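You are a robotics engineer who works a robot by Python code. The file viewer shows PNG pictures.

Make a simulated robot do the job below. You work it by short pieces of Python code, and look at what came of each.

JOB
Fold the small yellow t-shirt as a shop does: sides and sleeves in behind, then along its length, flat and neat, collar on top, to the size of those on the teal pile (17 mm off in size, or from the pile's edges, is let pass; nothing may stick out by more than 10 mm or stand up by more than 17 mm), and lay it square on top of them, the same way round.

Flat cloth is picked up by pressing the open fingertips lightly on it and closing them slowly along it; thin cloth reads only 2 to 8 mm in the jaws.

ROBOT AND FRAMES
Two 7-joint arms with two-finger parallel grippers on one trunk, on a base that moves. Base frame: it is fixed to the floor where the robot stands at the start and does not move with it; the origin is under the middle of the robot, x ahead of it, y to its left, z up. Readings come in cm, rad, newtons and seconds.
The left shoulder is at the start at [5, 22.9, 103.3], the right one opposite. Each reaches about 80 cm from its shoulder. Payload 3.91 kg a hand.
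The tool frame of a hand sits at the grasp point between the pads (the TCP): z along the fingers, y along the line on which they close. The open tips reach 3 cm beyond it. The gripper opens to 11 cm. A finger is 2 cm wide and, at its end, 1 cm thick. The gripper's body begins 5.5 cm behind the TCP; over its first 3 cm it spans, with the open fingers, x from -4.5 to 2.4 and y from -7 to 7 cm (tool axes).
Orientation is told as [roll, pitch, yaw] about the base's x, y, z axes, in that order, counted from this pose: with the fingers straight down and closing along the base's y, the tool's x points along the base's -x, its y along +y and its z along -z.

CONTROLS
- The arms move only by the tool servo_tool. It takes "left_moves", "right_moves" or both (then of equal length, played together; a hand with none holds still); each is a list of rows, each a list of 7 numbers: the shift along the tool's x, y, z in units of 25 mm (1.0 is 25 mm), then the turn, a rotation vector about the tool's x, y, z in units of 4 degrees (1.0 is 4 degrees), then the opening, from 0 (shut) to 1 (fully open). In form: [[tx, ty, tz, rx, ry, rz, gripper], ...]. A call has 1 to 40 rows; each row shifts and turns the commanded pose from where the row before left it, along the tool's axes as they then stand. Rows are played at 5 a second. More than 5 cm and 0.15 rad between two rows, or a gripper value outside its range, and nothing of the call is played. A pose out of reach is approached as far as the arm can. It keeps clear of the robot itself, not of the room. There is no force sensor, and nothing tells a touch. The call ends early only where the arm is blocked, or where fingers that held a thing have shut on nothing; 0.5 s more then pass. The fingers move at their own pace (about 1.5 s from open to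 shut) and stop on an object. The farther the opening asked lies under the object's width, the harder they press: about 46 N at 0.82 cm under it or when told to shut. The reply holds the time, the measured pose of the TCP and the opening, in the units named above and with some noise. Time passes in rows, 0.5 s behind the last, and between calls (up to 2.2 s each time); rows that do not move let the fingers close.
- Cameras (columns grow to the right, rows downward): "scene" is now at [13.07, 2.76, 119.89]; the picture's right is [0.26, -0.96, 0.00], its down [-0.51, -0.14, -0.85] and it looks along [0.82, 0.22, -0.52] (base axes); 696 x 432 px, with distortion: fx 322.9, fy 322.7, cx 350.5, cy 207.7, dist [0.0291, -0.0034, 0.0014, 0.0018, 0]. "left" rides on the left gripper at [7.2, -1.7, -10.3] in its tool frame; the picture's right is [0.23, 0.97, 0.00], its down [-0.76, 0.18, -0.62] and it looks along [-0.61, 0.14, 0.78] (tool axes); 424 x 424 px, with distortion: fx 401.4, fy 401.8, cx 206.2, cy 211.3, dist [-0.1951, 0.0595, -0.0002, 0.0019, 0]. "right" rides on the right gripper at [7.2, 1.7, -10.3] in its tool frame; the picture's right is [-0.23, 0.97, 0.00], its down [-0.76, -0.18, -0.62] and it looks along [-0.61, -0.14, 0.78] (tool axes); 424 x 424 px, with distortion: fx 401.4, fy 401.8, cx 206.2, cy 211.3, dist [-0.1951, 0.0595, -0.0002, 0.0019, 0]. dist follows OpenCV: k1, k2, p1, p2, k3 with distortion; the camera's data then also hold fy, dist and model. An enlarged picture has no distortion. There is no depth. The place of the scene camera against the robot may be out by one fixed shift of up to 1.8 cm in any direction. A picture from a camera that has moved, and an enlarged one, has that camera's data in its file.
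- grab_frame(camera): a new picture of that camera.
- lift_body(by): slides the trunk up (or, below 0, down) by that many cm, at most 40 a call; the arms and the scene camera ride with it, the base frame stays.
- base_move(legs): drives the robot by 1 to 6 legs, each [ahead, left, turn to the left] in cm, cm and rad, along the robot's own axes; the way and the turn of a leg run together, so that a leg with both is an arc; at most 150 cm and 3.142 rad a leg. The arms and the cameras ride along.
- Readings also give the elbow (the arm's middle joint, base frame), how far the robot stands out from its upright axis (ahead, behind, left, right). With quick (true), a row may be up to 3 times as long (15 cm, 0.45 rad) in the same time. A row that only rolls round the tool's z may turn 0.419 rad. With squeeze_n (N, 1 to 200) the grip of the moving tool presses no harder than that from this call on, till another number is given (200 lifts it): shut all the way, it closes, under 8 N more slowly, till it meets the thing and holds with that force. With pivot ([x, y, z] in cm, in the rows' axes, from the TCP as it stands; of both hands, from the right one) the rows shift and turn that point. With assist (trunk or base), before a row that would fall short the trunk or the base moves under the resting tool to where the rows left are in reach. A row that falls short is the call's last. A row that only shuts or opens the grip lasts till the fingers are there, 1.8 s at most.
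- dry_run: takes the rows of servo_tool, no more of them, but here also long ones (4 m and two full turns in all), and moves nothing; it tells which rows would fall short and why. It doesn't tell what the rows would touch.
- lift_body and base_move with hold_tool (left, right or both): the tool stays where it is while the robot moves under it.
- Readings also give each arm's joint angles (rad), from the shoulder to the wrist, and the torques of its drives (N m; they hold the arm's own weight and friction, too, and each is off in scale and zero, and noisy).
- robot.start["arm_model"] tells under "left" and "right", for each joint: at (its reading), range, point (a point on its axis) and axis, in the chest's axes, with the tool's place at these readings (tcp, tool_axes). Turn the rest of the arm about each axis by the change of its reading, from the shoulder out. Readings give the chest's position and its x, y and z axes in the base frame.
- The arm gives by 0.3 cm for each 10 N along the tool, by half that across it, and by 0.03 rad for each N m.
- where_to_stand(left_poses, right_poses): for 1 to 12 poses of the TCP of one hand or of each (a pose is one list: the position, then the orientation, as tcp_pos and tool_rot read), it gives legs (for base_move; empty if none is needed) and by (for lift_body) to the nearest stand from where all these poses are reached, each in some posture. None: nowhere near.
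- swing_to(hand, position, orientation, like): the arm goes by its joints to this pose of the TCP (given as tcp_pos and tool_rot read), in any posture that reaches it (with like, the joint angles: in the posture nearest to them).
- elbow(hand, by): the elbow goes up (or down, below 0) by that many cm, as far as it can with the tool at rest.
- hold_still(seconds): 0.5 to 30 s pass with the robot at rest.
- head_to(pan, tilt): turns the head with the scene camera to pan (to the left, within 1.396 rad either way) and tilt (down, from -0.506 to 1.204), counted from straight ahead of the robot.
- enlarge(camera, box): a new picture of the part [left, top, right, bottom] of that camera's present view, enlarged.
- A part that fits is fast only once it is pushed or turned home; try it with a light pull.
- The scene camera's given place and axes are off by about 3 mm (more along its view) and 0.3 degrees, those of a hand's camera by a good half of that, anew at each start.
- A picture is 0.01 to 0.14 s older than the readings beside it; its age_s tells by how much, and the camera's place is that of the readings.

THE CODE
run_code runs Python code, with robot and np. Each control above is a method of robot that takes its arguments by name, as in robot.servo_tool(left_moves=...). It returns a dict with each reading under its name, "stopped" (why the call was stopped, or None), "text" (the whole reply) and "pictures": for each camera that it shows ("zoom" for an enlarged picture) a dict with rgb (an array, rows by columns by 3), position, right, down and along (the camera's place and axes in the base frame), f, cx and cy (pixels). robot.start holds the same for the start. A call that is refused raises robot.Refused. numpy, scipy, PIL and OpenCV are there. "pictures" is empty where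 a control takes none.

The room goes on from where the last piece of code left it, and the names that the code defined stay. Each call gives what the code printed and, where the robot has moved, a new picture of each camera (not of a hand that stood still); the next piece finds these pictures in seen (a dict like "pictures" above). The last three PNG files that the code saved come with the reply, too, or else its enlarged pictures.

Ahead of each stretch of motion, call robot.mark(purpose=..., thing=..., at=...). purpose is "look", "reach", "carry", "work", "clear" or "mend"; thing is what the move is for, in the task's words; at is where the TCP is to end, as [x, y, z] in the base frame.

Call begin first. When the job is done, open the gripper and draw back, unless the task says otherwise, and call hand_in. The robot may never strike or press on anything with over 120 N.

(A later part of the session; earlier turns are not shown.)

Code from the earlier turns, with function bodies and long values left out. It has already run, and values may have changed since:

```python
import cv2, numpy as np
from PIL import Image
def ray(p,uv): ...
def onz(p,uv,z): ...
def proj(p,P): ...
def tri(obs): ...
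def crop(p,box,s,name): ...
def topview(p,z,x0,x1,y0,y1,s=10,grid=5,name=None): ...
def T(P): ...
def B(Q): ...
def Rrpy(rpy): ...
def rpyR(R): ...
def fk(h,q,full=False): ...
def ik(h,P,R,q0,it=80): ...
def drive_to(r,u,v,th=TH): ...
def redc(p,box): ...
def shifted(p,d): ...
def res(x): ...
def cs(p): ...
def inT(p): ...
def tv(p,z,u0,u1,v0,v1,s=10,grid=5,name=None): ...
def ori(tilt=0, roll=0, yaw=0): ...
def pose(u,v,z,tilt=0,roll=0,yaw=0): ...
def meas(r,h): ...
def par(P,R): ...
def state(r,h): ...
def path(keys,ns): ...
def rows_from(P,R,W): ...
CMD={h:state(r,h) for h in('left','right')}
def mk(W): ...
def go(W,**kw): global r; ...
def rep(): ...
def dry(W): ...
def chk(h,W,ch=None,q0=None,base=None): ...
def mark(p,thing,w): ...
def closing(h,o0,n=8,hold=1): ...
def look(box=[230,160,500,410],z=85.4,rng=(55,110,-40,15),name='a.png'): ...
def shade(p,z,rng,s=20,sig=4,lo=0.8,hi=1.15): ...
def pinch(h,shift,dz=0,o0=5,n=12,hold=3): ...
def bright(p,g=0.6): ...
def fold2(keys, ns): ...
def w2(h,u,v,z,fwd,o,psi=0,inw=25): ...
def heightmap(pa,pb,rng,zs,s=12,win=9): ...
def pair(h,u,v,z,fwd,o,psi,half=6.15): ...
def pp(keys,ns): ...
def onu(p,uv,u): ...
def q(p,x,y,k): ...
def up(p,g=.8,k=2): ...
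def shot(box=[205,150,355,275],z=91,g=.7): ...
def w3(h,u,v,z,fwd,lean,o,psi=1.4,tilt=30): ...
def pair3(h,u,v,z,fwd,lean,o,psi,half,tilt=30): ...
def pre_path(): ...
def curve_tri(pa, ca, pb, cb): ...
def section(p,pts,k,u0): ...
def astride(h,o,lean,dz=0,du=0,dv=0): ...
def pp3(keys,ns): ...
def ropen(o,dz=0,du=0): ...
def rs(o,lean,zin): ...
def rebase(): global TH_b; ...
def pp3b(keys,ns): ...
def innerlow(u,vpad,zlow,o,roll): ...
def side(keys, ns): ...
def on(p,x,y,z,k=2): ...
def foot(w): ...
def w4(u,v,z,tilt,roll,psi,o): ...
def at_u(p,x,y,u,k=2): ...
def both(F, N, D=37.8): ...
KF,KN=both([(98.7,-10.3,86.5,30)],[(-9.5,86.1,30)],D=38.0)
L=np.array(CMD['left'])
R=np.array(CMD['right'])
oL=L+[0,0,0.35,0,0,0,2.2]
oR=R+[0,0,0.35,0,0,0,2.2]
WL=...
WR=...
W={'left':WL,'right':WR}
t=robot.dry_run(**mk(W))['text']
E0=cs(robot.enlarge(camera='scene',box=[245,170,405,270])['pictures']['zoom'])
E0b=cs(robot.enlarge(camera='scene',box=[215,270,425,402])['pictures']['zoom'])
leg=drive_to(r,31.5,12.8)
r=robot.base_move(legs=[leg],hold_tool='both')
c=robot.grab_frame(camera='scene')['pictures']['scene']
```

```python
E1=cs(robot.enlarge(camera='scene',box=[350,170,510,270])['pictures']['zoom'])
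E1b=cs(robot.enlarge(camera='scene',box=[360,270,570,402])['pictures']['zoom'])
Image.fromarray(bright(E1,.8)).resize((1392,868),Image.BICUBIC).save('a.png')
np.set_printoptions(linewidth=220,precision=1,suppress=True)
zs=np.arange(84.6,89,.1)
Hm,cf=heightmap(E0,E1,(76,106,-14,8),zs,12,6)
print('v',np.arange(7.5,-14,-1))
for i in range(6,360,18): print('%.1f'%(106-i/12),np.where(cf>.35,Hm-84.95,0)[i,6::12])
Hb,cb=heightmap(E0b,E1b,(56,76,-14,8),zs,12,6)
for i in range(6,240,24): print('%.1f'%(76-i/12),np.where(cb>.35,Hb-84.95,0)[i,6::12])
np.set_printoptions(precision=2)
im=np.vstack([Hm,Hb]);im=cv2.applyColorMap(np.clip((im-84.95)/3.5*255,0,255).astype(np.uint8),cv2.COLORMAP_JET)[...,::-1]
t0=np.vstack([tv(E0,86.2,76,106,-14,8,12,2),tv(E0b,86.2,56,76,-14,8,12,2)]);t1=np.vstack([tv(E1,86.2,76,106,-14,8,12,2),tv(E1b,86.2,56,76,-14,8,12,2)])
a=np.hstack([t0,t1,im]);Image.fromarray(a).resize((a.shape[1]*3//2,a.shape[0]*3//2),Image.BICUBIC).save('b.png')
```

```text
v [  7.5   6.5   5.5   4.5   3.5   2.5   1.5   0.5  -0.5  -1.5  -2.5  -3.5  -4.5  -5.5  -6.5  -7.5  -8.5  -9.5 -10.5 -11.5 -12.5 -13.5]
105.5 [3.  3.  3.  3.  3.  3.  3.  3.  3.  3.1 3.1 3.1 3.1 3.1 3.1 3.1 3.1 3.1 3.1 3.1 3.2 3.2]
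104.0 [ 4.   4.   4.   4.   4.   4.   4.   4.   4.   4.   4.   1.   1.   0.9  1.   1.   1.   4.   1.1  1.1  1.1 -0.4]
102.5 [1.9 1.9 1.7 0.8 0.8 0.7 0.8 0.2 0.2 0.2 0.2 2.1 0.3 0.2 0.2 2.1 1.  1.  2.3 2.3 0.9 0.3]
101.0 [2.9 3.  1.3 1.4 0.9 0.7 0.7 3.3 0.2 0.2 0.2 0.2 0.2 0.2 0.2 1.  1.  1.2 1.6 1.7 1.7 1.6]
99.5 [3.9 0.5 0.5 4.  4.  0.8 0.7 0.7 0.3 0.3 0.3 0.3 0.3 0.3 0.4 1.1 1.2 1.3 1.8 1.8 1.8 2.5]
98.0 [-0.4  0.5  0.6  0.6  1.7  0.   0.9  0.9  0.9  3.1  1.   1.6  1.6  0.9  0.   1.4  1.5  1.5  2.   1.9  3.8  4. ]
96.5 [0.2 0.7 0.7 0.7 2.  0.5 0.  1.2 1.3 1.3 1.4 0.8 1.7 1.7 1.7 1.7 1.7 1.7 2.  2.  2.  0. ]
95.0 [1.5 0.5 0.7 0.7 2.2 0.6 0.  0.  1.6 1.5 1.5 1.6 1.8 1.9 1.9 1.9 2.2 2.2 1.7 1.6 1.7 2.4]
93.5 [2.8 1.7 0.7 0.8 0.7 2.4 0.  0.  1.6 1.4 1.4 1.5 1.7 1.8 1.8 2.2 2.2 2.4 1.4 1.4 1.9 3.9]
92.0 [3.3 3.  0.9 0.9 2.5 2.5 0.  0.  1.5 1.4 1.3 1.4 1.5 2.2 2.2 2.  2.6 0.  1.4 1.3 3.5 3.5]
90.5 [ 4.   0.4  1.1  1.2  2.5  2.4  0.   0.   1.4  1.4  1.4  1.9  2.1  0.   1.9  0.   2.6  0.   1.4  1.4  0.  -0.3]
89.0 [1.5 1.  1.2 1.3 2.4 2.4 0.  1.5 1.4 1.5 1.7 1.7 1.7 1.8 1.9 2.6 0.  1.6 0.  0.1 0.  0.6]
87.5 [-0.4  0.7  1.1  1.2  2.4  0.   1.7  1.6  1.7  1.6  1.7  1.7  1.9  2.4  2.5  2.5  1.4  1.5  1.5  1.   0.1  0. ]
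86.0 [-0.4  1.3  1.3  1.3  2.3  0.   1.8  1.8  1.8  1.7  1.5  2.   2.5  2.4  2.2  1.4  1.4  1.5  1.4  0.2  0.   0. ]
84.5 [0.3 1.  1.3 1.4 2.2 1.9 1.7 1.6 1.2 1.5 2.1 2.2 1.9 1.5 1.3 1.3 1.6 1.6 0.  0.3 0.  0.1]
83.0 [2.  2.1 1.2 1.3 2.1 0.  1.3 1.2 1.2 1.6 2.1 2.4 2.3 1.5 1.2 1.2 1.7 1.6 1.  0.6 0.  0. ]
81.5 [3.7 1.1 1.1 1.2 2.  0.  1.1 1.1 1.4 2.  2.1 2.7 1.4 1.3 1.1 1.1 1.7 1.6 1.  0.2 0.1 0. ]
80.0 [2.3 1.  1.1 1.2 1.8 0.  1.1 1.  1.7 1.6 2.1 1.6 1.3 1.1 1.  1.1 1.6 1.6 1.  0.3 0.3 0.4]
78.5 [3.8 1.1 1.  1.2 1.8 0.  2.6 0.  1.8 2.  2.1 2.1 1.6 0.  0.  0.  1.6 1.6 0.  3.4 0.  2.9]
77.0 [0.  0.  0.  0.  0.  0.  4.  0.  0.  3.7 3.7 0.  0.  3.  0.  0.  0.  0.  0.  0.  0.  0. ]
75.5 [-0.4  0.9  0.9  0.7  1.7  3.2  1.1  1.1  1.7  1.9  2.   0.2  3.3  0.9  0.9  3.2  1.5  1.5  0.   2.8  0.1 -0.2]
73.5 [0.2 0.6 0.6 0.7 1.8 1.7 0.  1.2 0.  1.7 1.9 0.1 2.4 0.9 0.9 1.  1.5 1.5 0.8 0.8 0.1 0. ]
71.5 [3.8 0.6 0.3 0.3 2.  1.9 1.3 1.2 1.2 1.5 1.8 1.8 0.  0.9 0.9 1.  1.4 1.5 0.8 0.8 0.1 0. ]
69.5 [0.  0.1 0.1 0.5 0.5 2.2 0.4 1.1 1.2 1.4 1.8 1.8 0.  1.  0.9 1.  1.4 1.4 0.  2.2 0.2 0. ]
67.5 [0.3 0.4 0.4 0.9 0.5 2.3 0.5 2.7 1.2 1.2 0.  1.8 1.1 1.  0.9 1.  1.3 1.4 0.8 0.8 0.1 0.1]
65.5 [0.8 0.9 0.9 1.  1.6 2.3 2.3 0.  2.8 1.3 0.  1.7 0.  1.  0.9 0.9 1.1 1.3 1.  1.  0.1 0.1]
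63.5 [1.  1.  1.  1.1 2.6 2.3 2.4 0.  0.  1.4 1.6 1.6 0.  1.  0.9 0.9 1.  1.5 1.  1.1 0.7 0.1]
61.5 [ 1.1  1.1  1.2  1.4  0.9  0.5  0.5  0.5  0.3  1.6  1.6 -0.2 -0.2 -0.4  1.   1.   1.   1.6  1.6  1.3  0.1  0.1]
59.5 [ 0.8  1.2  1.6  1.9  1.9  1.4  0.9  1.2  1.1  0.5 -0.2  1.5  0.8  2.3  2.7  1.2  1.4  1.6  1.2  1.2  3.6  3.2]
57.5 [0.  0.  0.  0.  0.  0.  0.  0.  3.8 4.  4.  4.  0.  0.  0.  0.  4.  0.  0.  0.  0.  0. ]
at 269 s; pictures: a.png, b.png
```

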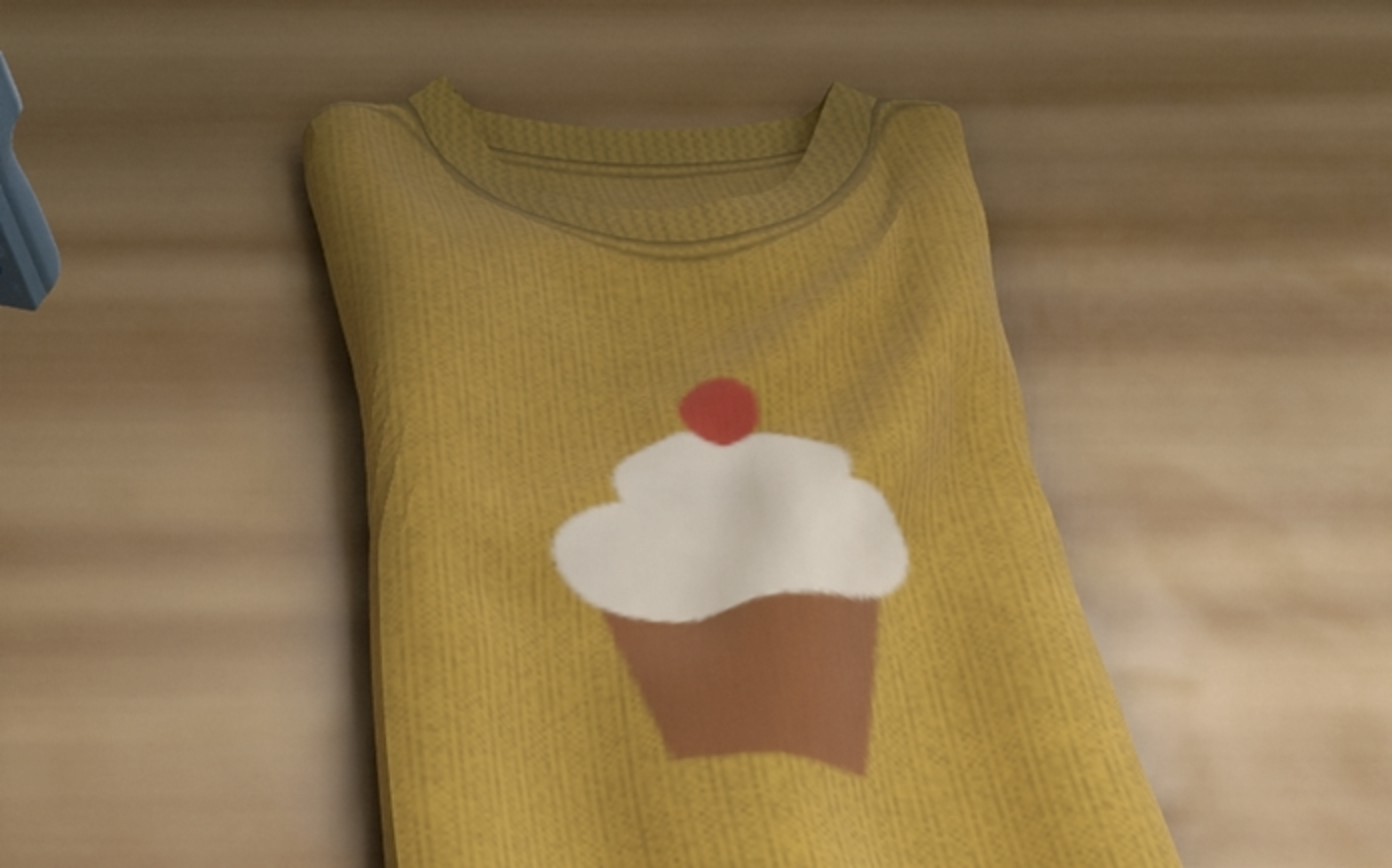

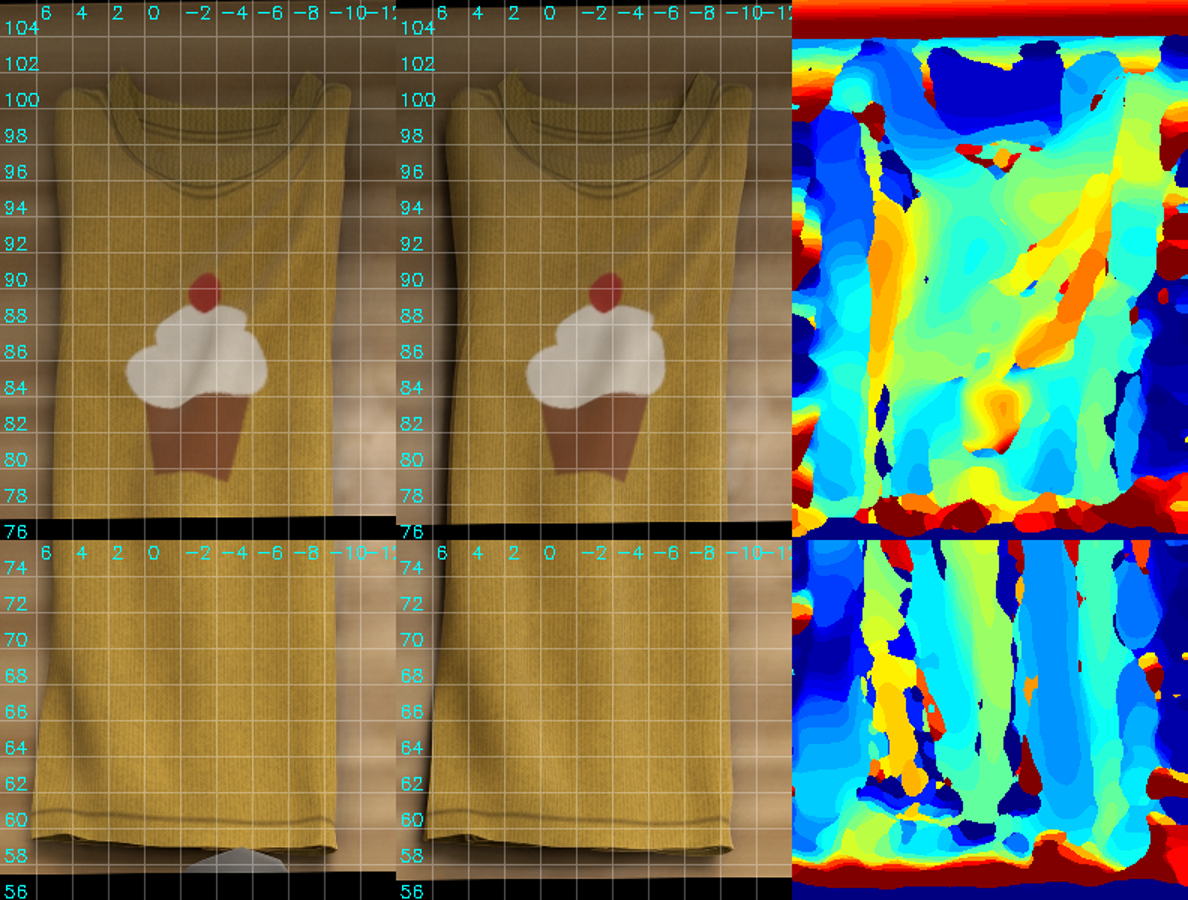

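```python
for n,a,b in[('Ltip',(578,81),(445,77)),('Rtip',(971,87),(835,82)),('cupL',(559,770),(675,759)),('cupR',(757,787),(864,776)),('cherry',(724,419),(720,410))]:
    X,e=tri([q(E0,*a,2),q(E1,*b,2)]);print(n,T(X),np.round(e,1))
psi=-1.4;UA=80.5
def mid(h,v,z,o,fwd=0): return w2(h,UA+(v+2.7)*np.sin(np.radians(-psi)),v,z,fwd,o,psi)
HL=mid('left',0.3,88.6,6);HR=mid('right',-8.3,88.6,6)
print(HL,HR)
W={'left':path([CMD['left'],[78,7,95.5,0,-23,78,6],HL+[0,1,2,0,0,0,0],HL],[4,3,3]),'right':path([CMD['right'],[80.6,-15,94.5,0,25,-80,6],HR+[0,-1,2,0,0,0,0],HR],[4,3,3])}
t=robot.dry_run(**mk(W))['text'];print(t)
```

```text
Ltip [102.77   1.23  85.81] [0.4 0.5]
Rtip [102.83  -9.11  85.67] [0.2 0.2]
cupL [79.17 -0.72 86.8 ] [0.2 0.1]
cupR [79.24 -4.63 86.22] [0.2 0.1]
cherry [89.2  -3.43 86.77] [0.2 0.1]
[ 80.57   0.3   88.6   -0.59 -24.99  88.73   6.  ] [ 80.36  -8.3   88.6    0.59  24.99 -91.27   6.  ]
every row is in reach
at 269 s; pictures: scene
```

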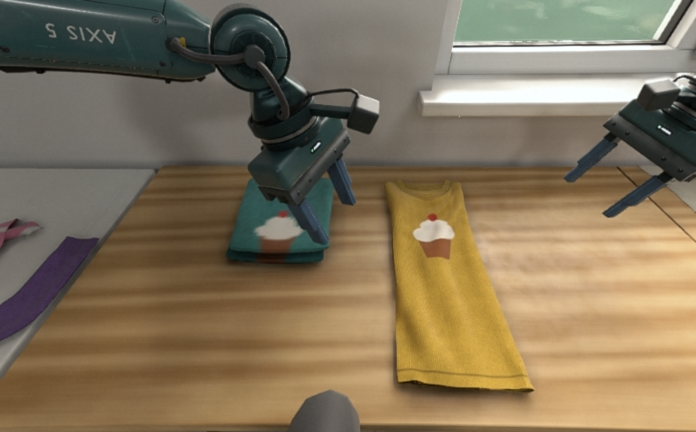

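```python
mark('reach','small yellow t-shirt: middle of the folded strip',HR)
go(W)
def overlay(ws,name='h.png'):
    ims=[]
    for h in('left','right'):
        p=robot.grab_frame(camera=h)['pictures'][h];im=up(p).copy()
        for w in ws.get(h,[]):
            for f in foot(w): cv2.polylines(im,[(proj(p,f)*2+.5).astype(np.int32)],True,(255,0,0),1)
        ims.append(im[:600])
    Image.fromarray(np.hstack(ims)).save(name)
overlay({'left':[mid('left',0.3,85.7,6),mid('left',3.4,85.55,6)],'right':[mid('right',-8.3,85.55,6)]})
```

```text
t 271.2 stopped None
left [ 80.54   0.21  88.54  -0.71 -24.86  88.71   5.92] dev [-0.03 -0.09 -0.06 -0.12  0.14 -0.02] tq [15.69  0.29  4.86 -0.68  0.18 -0.27  0.1 ]
right [ 80.36  -8.37  88.59   0.49  24.92 -91.31   6.09] dev [-0.   -0.07 -0.01 -0.1  -0.07 -0.04] tq [13.48  1.65  6.13  1.83  0.33 -0.13  0.03]
at 271 s; pictures: scene, right, left, h.png
```

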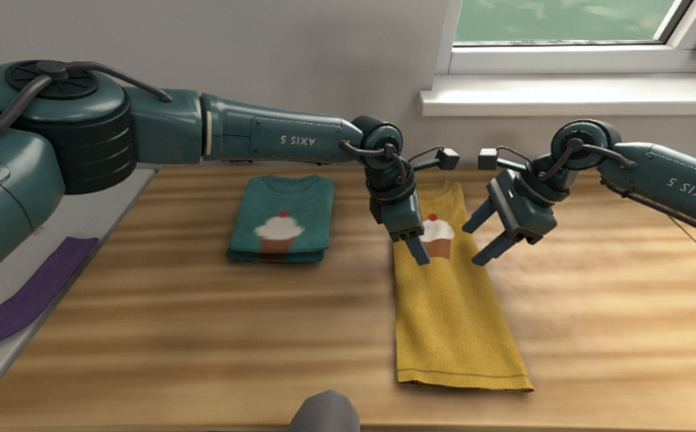

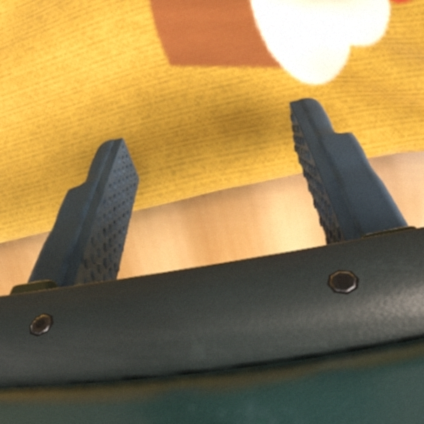

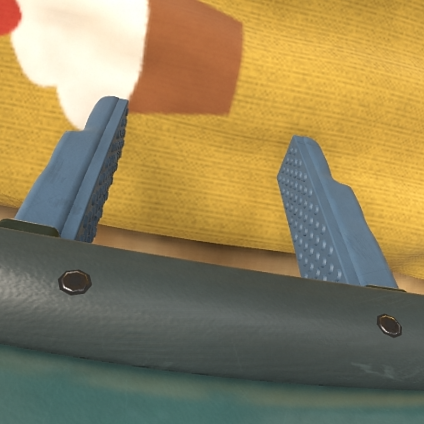

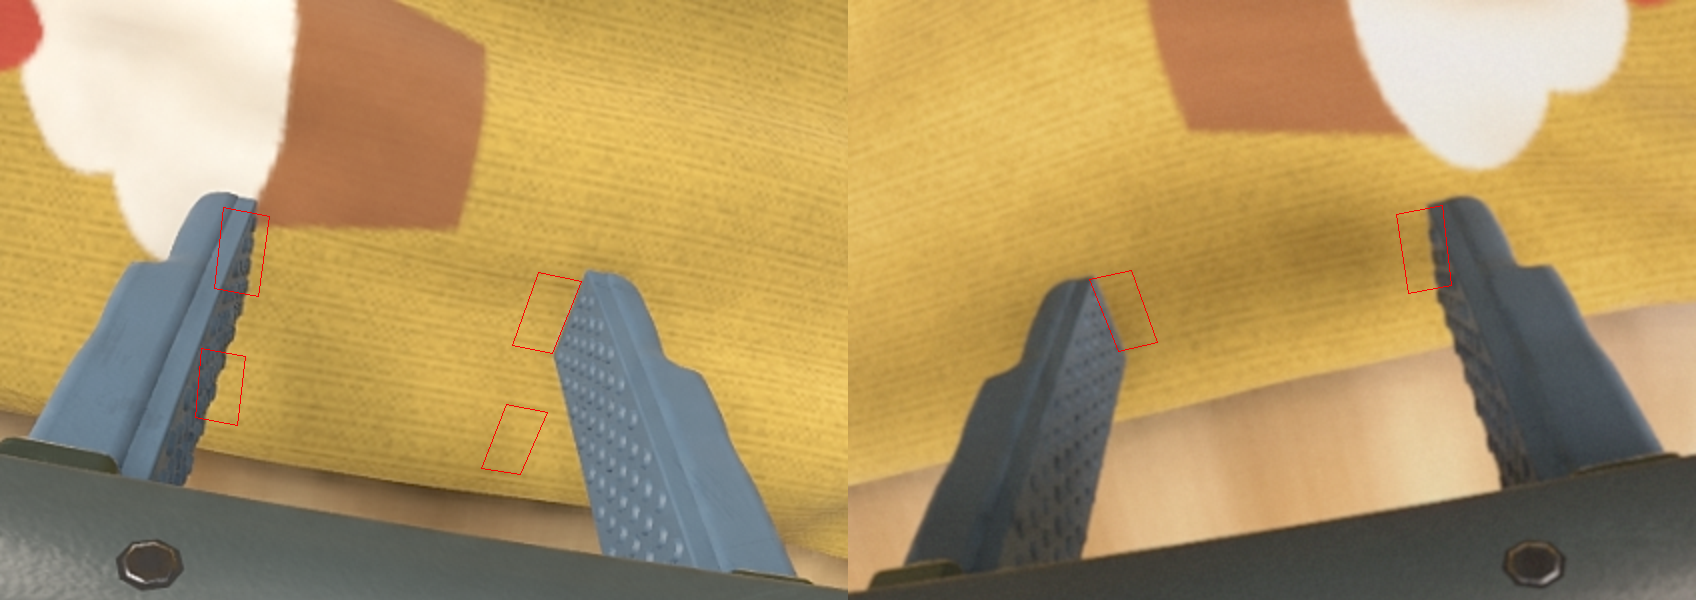

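```python
mark('work','small yellow t-shirt: smooth the middle outward',mid('left',3.3,85.7,6))
W={'left':path([CMD['left'],mid('left',0.3,86.6,6),mid('left',0.5,85.8,6)],[3,2]),'right':path([CMD['right'],mid('right',-8.2,86.1,6),mid('right',-8.3,85.52,6)],[3,2])}
go(W)
overlay({})
```

```text
t 272.8 stopped None
left [ 80.51   0.46  85.83  -0.65 -25.03  88.61   5.92] dev [-0.07 -0.04  0.03 -0.06 -0.04 -0.12] tq [14.98  0.41  4.53 -0.81  0.2  -0.07  0.06]
right [ 80.46  -8.25  85.8    0.68  25.2  -91.2    6.02] dev [0.1  0.05 0.28 0.09 0.21 0.07] tq [10.33  2.6   3.79  1.43 -0.11  0.11  0.03]
at 273 s; pictures: scene, right, left, h.png
```

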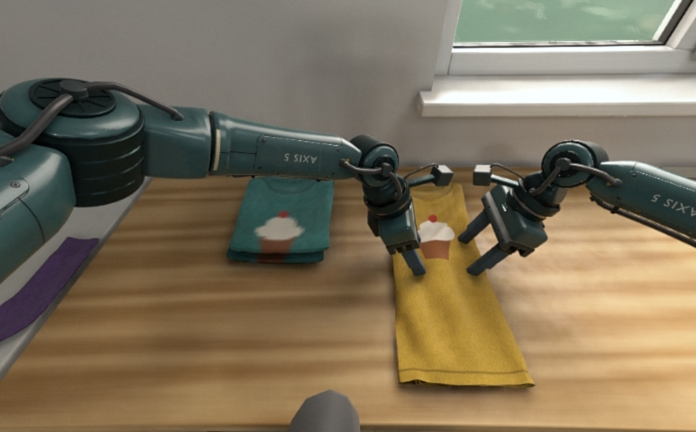

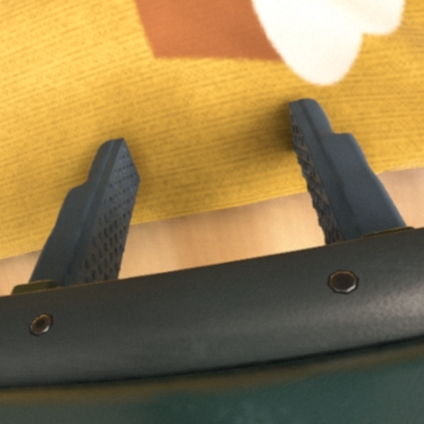

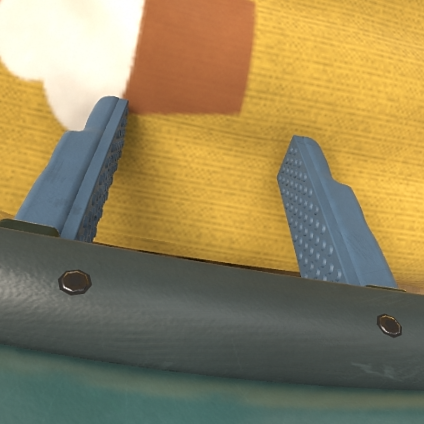

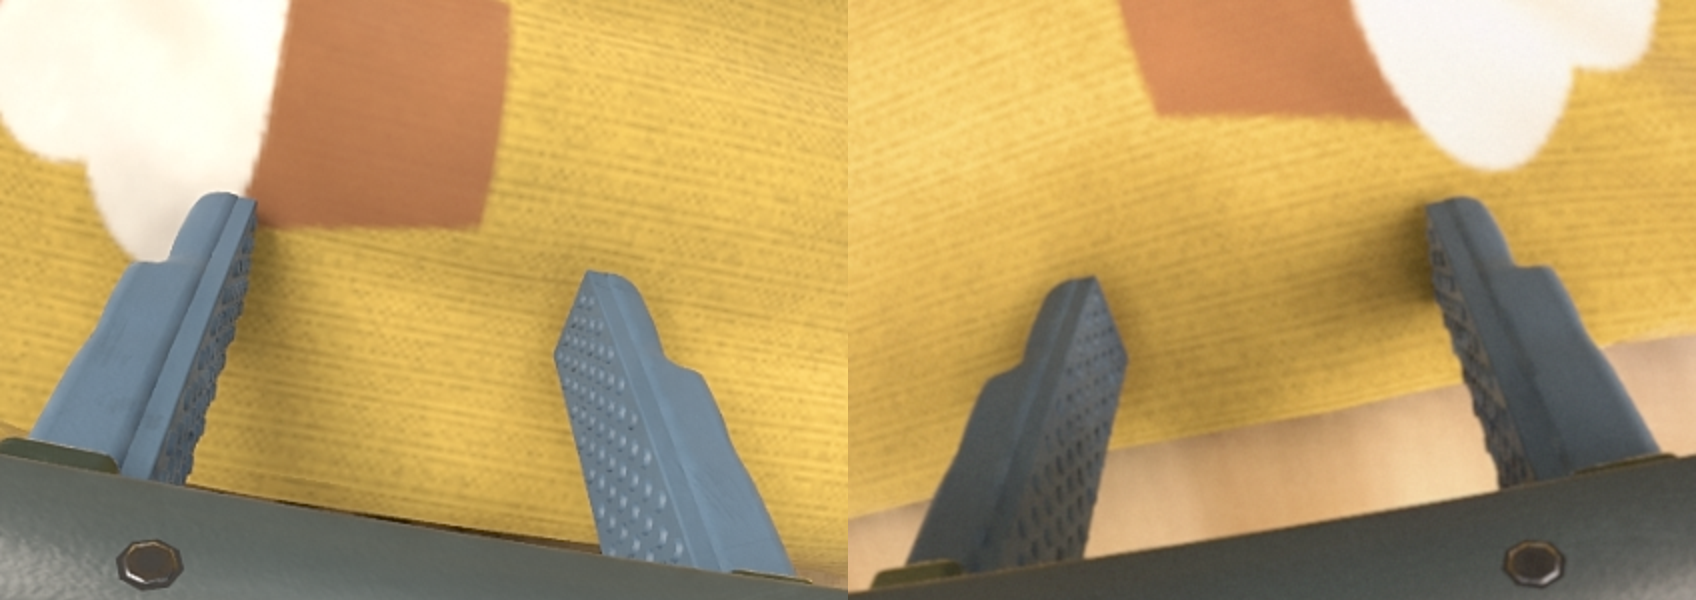

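```python
W={'left':path([CMD['left'],mid('left',3.4,85.76,6)],[6]),'right':path([CMD['right'],mid('right',-8.3,85.58,6)],[6])}
go(W)
overlay({})
Z=look([340,170,560,400],86.2,(55,110,-20,15))
```

```text
t 274.4 stopped None
left [ 80.63   3.32  85.79  -0.65 -25.03  88.61   5.92] dev [-0.02 -0.08  0.03 -0.06 -0.04 -0.12] tq [14.31 -0.15  4.35 -1.21  0.18 -0.04 -0.02]
right [ 80.46  -8.25  85.8    0.68  25.2  -91.2    6.02] dev [0.1  0.05 0.22 0.09 0.21 0.07] tq [10.56  2.64  3.91  1.33 -0.17  0.11  0.05]
at 274 s; pictures: scene, left, h.png, a.png, z.png
```

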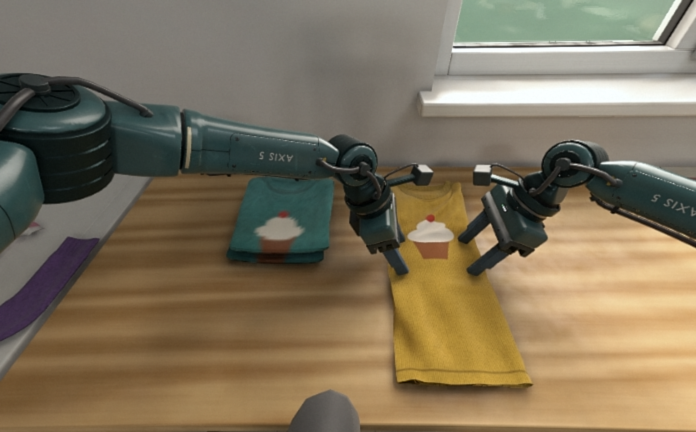

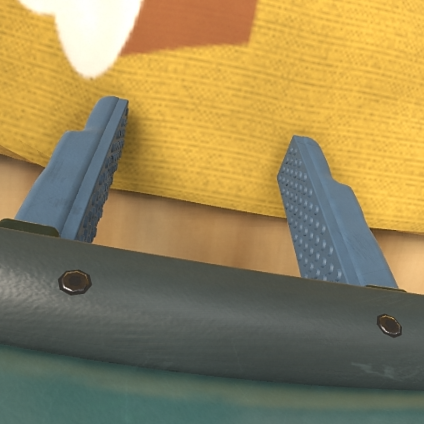

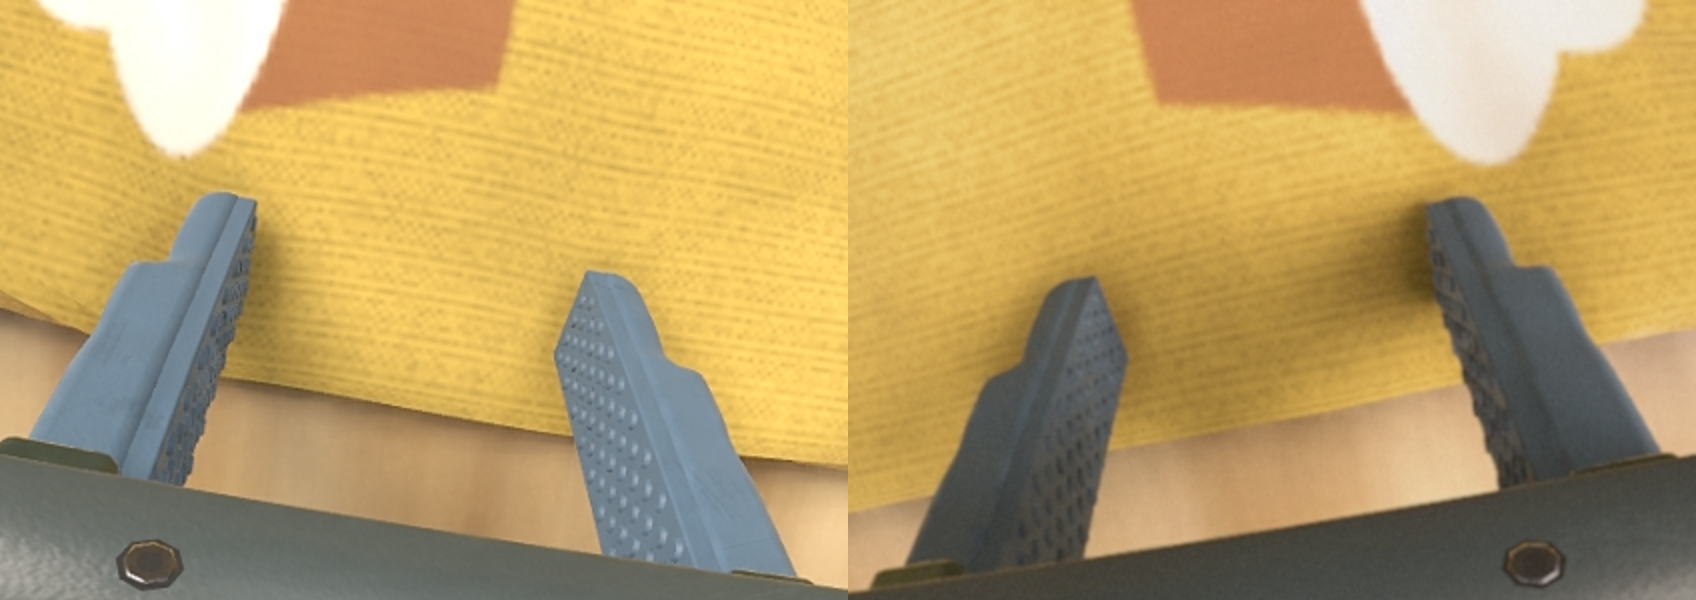

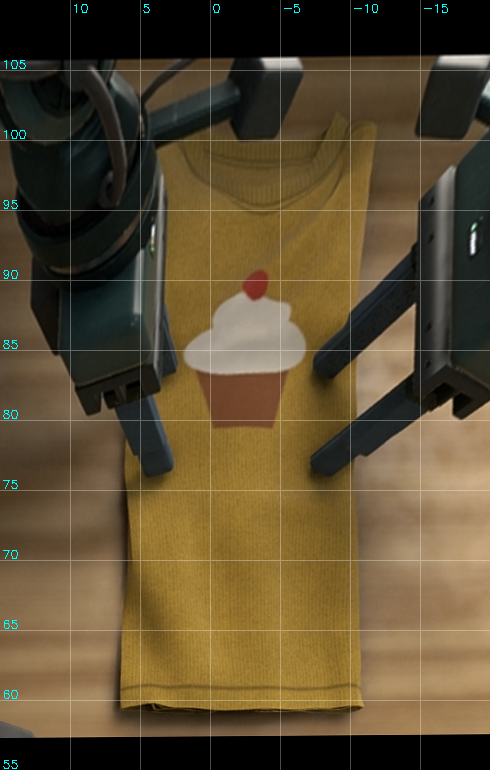

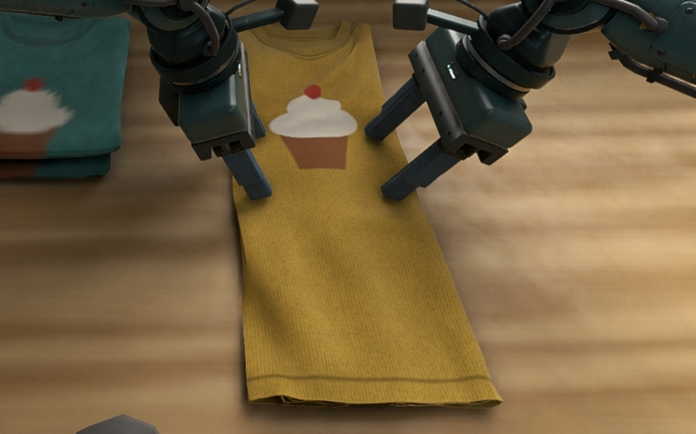

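```python
for h in('left','right'):
    p=robot.grab_frame(camera=h)['pictures'][h]
    pts=[(220,378),(400,405),(570,435),(760,458)] if h=='left' else [(20,508),(300,440),(590,388),(800,336)]
    print(h,[np.round(on(p,*a,85.7),1).tolist() for a in pts])
mark('work','small yellow t-shirt: pinch the midline',mid('left',3.6,85.56,0))
a=path([CMD['left'],mid('left',3.6,85.56,6)],[2]);b=path([CMD['right'],mid('right',-8.3,85.6,6)],[2])
CMDs={h:CMD[h].copy() for h in CMD}
def cl(w,o0,n=9):
    W=np.tile(w,(n+1,1));W[:n,6]=np.r_[np.linspace(o0,1.6,n)[1:],0];W[n:,6]=0;return W
go({'left':np.vstack([a,cl(a[-1],6)]),'right':np.vstack([b,cl(b[-1],6)])})
overlay({})
Z=look([340,170,560,400],86.2,(55,110,-20,15))
```

```text
left [[83.9, 5.6, 85.7], [80.4, 5.5, 85.7], [76.9, 5.6, 85.7], [72.6, 5.4, 85.7]]
right [[70.8, -10.8, 85.7], [77.6, -10.6, 85.7], [83.4, -10.7, 85.7], [87.6, -10.6, 85.7]]
t 283.2 stopped None
left [ 80.61   3.55  85.77  -0.84 -25.37  88.72   0.82] dev [-0.04 -0.05  0.21 -0.25 -0.38 -0.01] tq [13.2   0.17  3.25 -0.97 -0.06  0.06  0.06]
right [ 80.38  -8.27  85.81   0.71  25.09 -91.15   0.68] dev [0.02 0.03 0.21 0.12 0.09 0.12] tq [10.93  2.96  4.11  1.03 -0.21  0.06  0.06]
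at 283 s; pictures: scene, right, left, h.png, a.png, z.png
```

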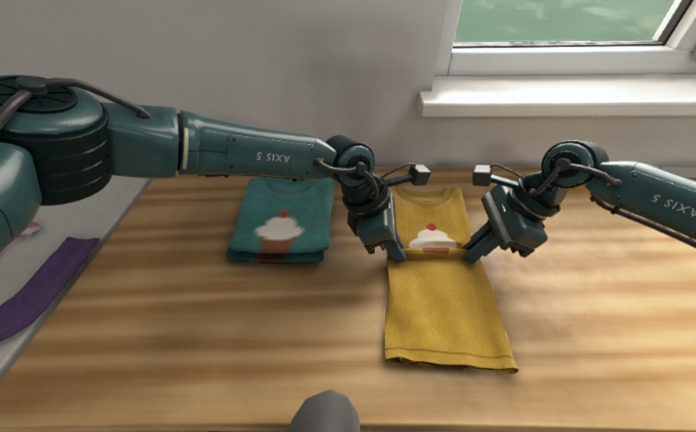

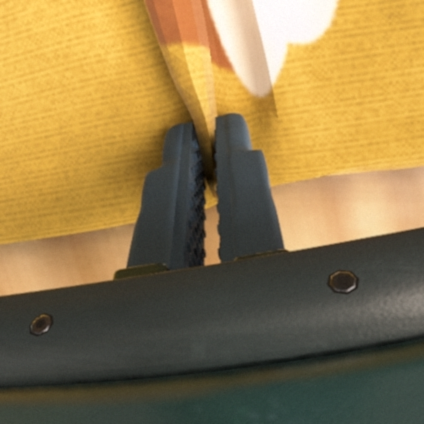

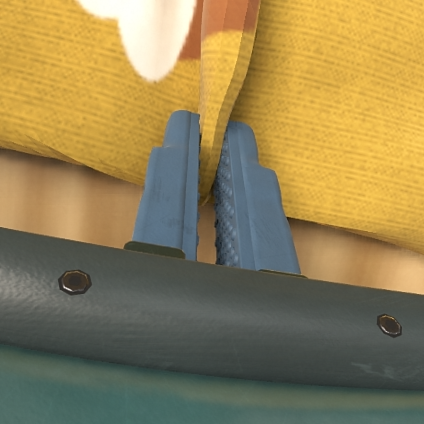

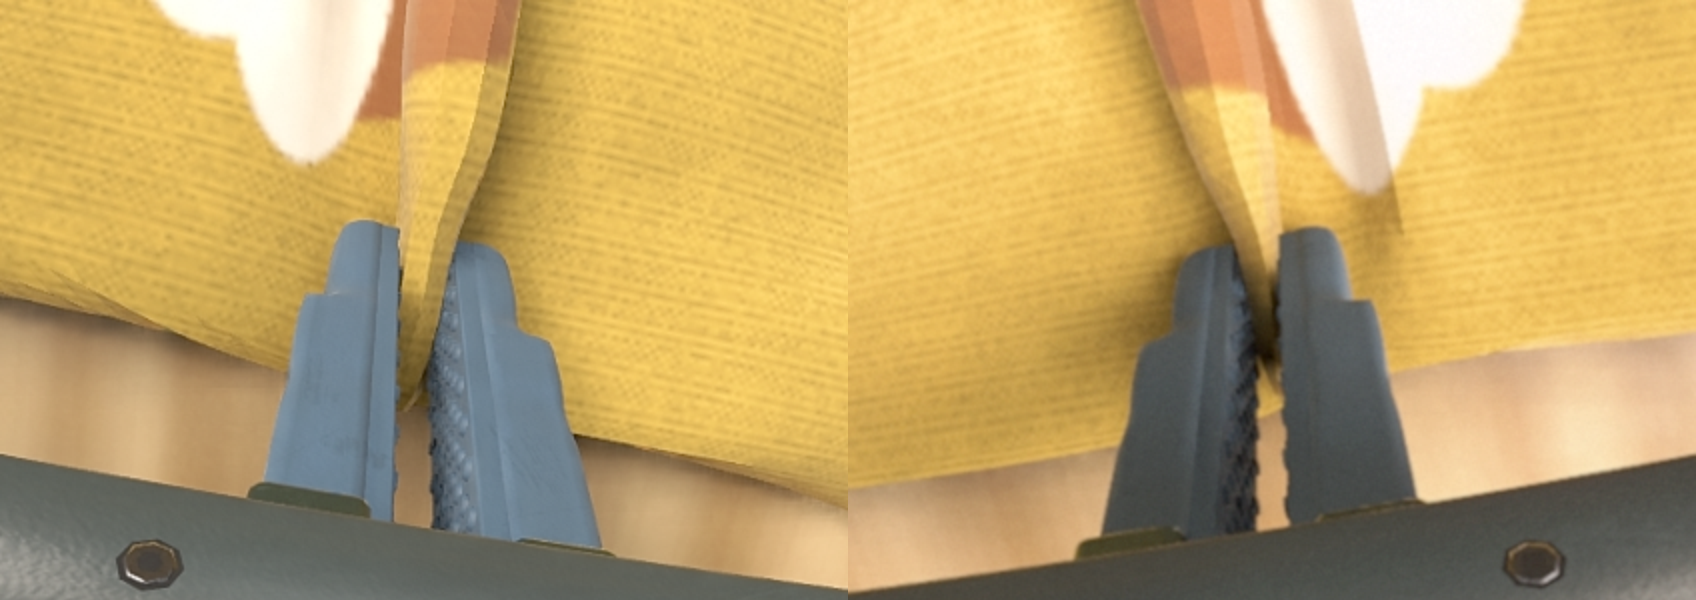

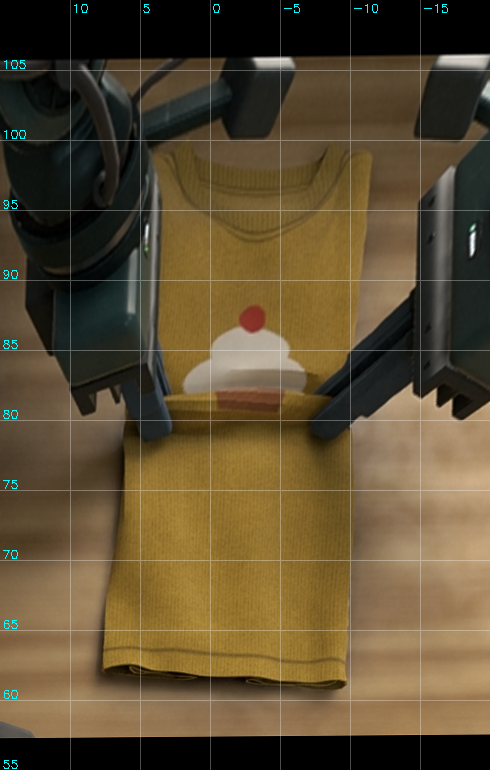

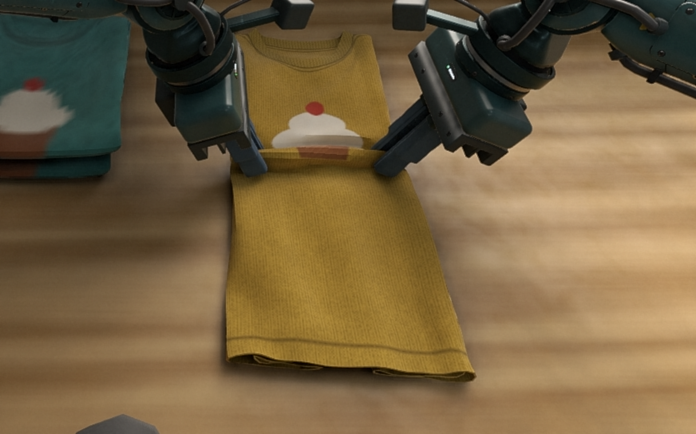

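```python
G1=cs(robot.enlarge(camera='scene',box=[350,170,510,270])['pictures']['zoom'])
G1b=cs(robot.enlarge(camera='scene',box=[360,250,570,382])['pictures']['zoom'])
a=np.hstack([tv(E1,86.3,84,104,-14,8,30,2),tv(G1,86.3,84,104,-14,8,30,2)]);Image.fromarray(a).save('a.png')
a=np.hstack([tv(E1b,85.9,56,78,-13,9,30,2),tv(G1b,85.9,56,78,-13,9,30,2)]);Image.fromarray(a).save('b.png')
```

```text
at 283 s; pictures: a.png, b.png
```

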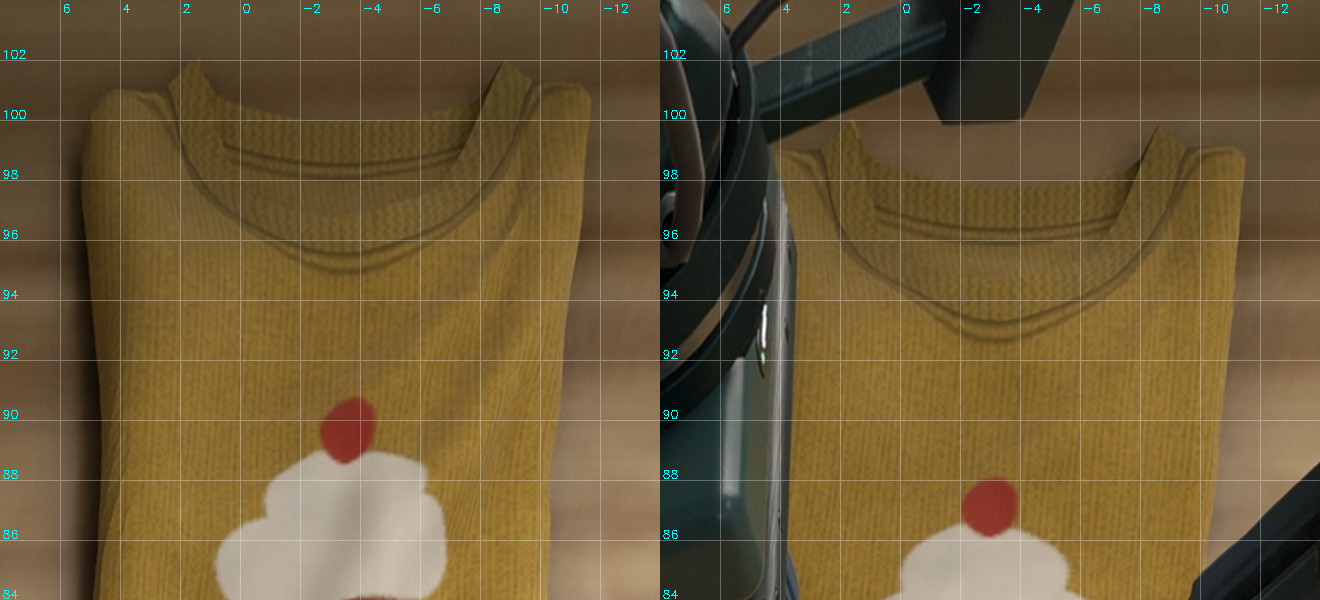

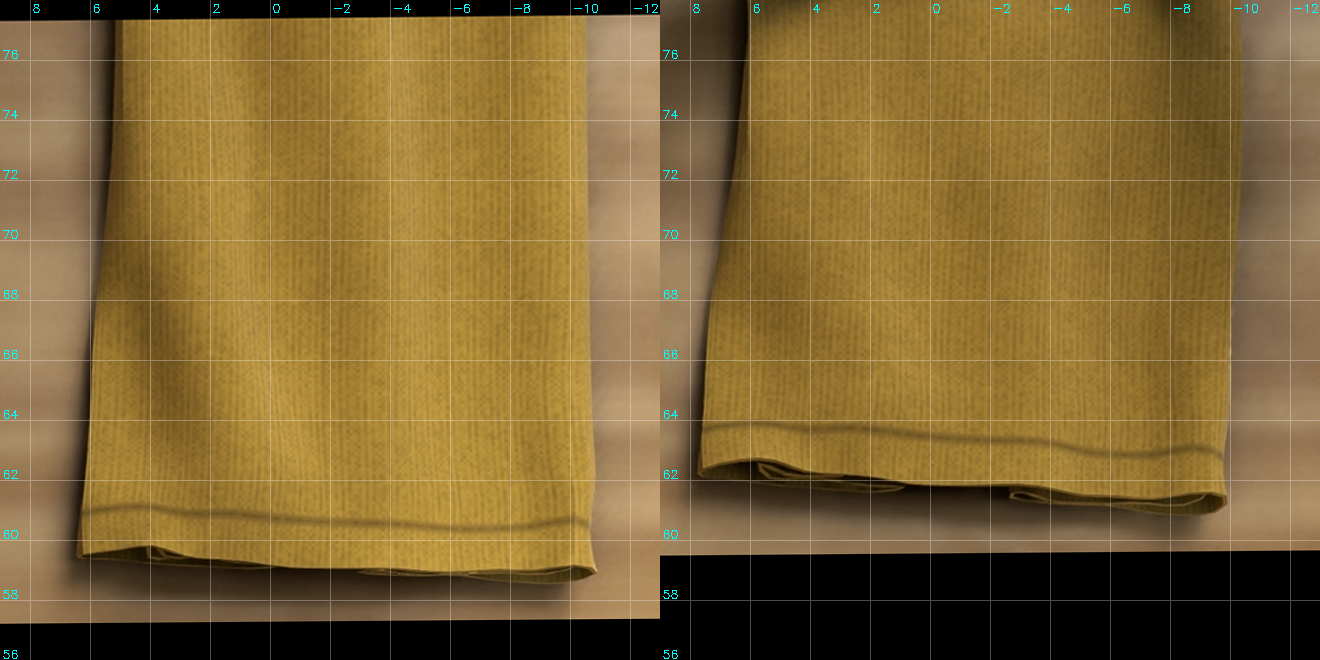

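```python
mark('mend','small yellow t-shirt: square the midline pinch',CMD['right'])
w=CMD['right'].copy()
def at(du,dz,o): 
    x=w.copy();x[0]+=du;x[2]+=dz;x[6]=o;return x
rows=[at(0,0.05,2.0),at(0,0.1,3.0),at(0,0.1,3.7),at(0,0.6,3.7),at(-0.2,1.0,3.7),at(-0.4,0.7,3.7),at(-0.4,0.0,3.7),at(-0.4,0,3.7),at(-0.4,0,3.2),at(-0.4,0,2.7),at(-0.4,0,2.2),at(-0.4,0,1.7),at(-0.4,0,0),at(-0.4,0,0)]
go({'right':np.array(rows)})
H1=cs(robot.enlarge(camera='scene',box=[350,170,510,270])['pictures']['zoom'])
H1b=cs(robot.enlarge(camera='scene',box=[360,250,570,382])['pictures']['zoom'])
a=np.hstack([tv(G1,86.3,84,104,-14,8,30,2),tv(H1,86.3,84,104,-14,8,30,2)]);Image.fromarray(a).save('a.png')
a=np.hstack([tv(G1b,85.9,56,78,-13,9,30,2),tv(H1b,85.9,56,78,-13,9,30,2)]);Image.fromarray(a).save('b.png')
```

```text
t 292.5 stopped None
left [ 80.61   3.56  85.76  -0.84 -25.37  88.72   0.82] dev [-0.04 -0.04  0.2  -0.25 -0.38 -0.01] tq [13.32  0.23  3.13 -0.76 -0.07  0.05  0.06]
right [ 80.    -8.28  85.8    0.56  24.98 -91.21   0.75] dev [ 0.04  0.02  0.2  -0.03 -0.02  0.06] tq [11.43  2.51  4.61  1.76  0.03 -0.13  0.06]
at 293 s; pictures: scene, right, a.png, b.png
```

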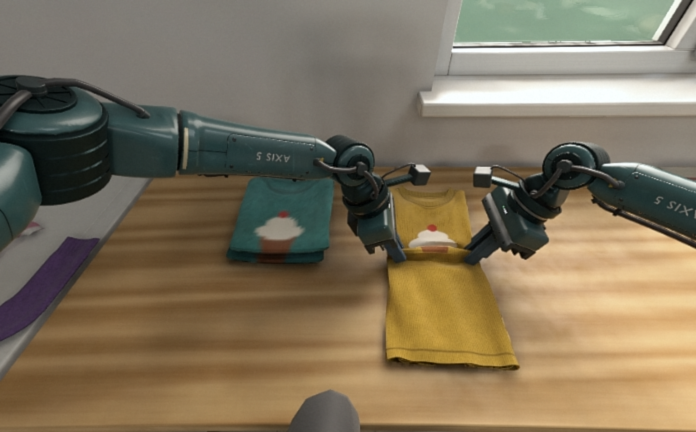

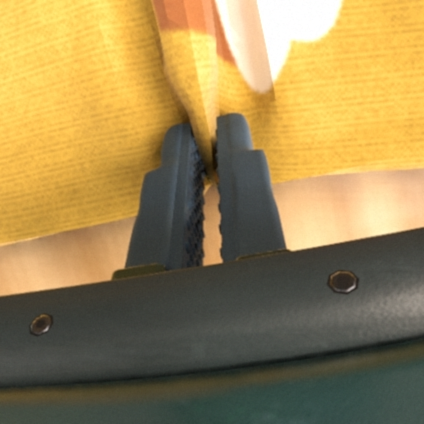

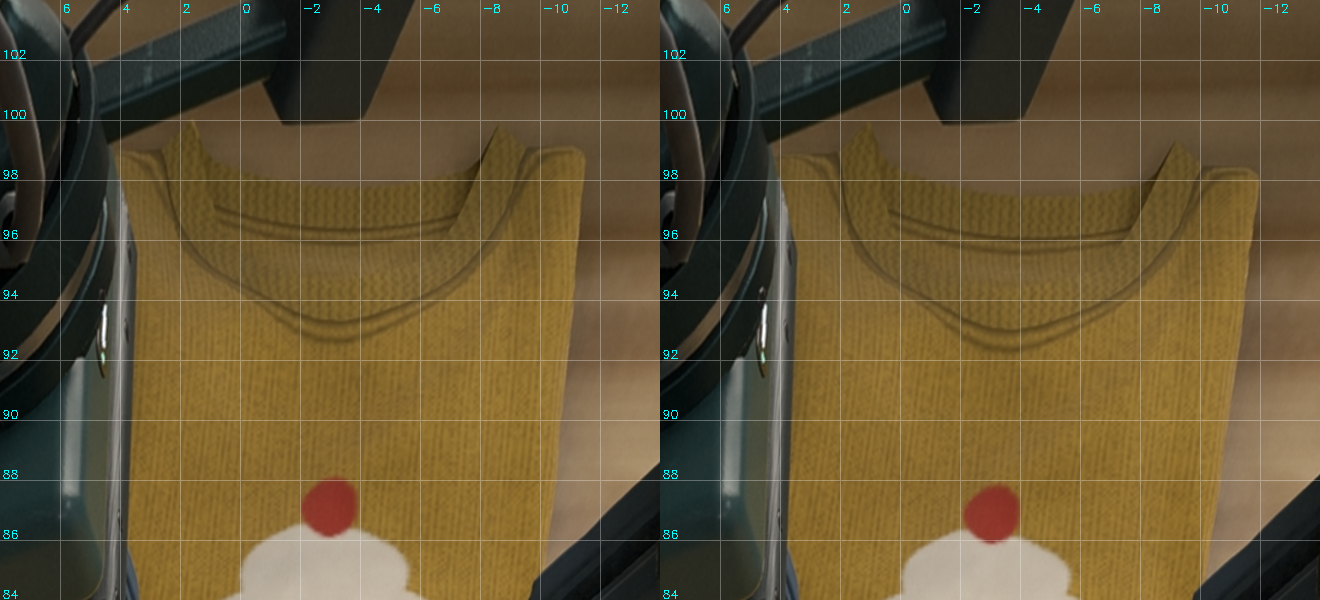

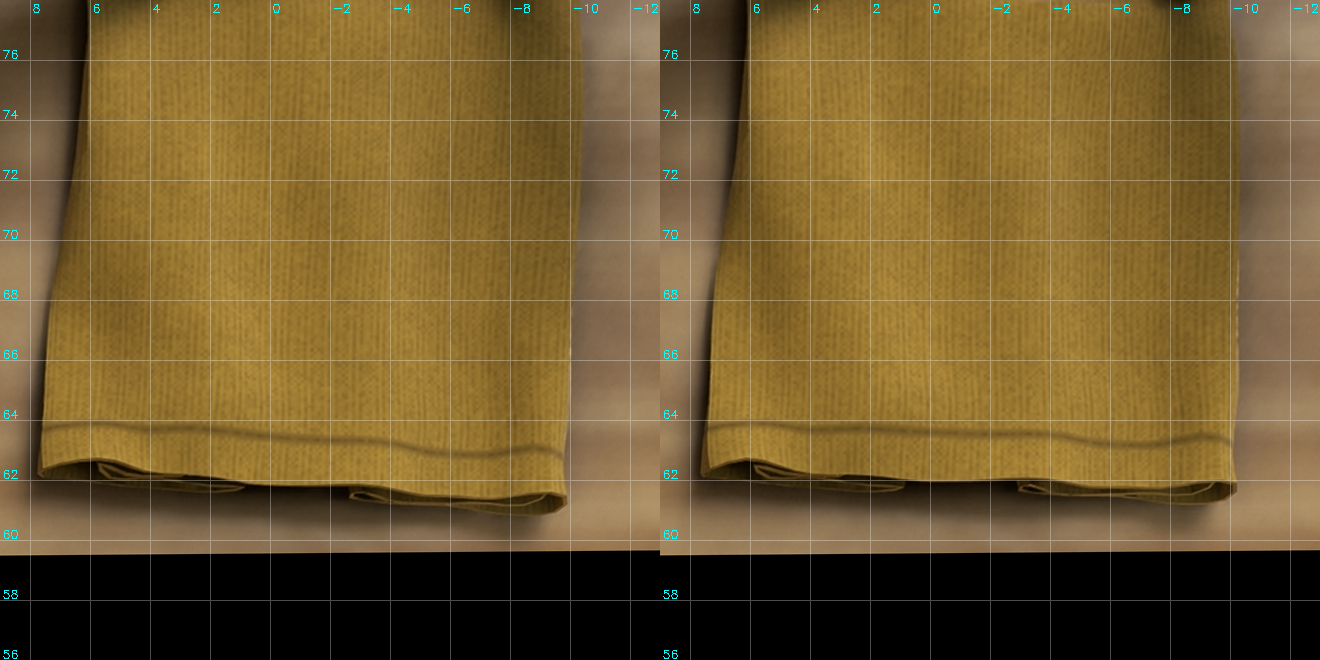

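```python
PC=np.array([80.3,-2.36,85.58,0,0,-2.95,5.96])
print(pair('left',*PC),CMD['left'],pair('right',*PC),CMD['right'])
hf=6.0
keys=[[80.9,-2.36,88,2,0,-2.9,hf],[84,-2.3,95,8,0,-2.5,hf],[88,-1.5,103,14,0,-2,hf],[91.5,1.5,109.5,20,0,-1,hf],[95.5,9.5,111.8,28,0,0,hf],[100.5,19.5,111.5,38,0,1,hf],[103.8,25.2,109.6,45,0,1,hf]]
A,W=pp(keys,[3,4,4,4,4,4,5])
t=robot.dry_run(**mk(W))['text'];print(t)
if 'every row' in t:
    mark('carry','small yellow t-shirt: onto the teal pile',w2('left',103.8,25.2,109.6,45,0))
    go(W);PC=A[-1]
    K1=cs(robot.enlarge(camera='scene',box=[190,50,400,280])['pictures']['zoom'])
    Image.fromarray(bright(K1,.7)).resize((K1['rgb'].shape[1]*2,K1['rgb'].shape[0]*2),Image.BICUBIC).save('a.png')
```

```text
[ 80.61   3.59  85.58  -1.25 -24.97  87.33   0.  ] [ 80.65   3.6   85.56  -0.59 -24.99  88.73   0.  ] [ 79.99  -8.31  85.58   1.25  24.97 -92.67   0.  ] [ 79.96  -8.3   85.6    0.59  24.99 -91.27   0.  ]
every row is in reach
t 298.5 stopped None
left [103.66  31.19 109.59  40.42 -32.83  68.06   0.75] dev [-0.03 -0.01 -0.01  0.02 -0.14 -0.13] tq [16.22 -0.48  5.35 -1.19  0.05 -0.77  0.08]
right [103.91  19.16 109.49  39.51  34.07 -65.85   0.48] dev [ 0.01 -0.04 -0.11  0.21 -0.02  0.17] tq [18.36 -0.79  4.43  1.81 -0.17 -0.88  0.01]
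at 299 s; pictures: scene, right, left, a.png
```

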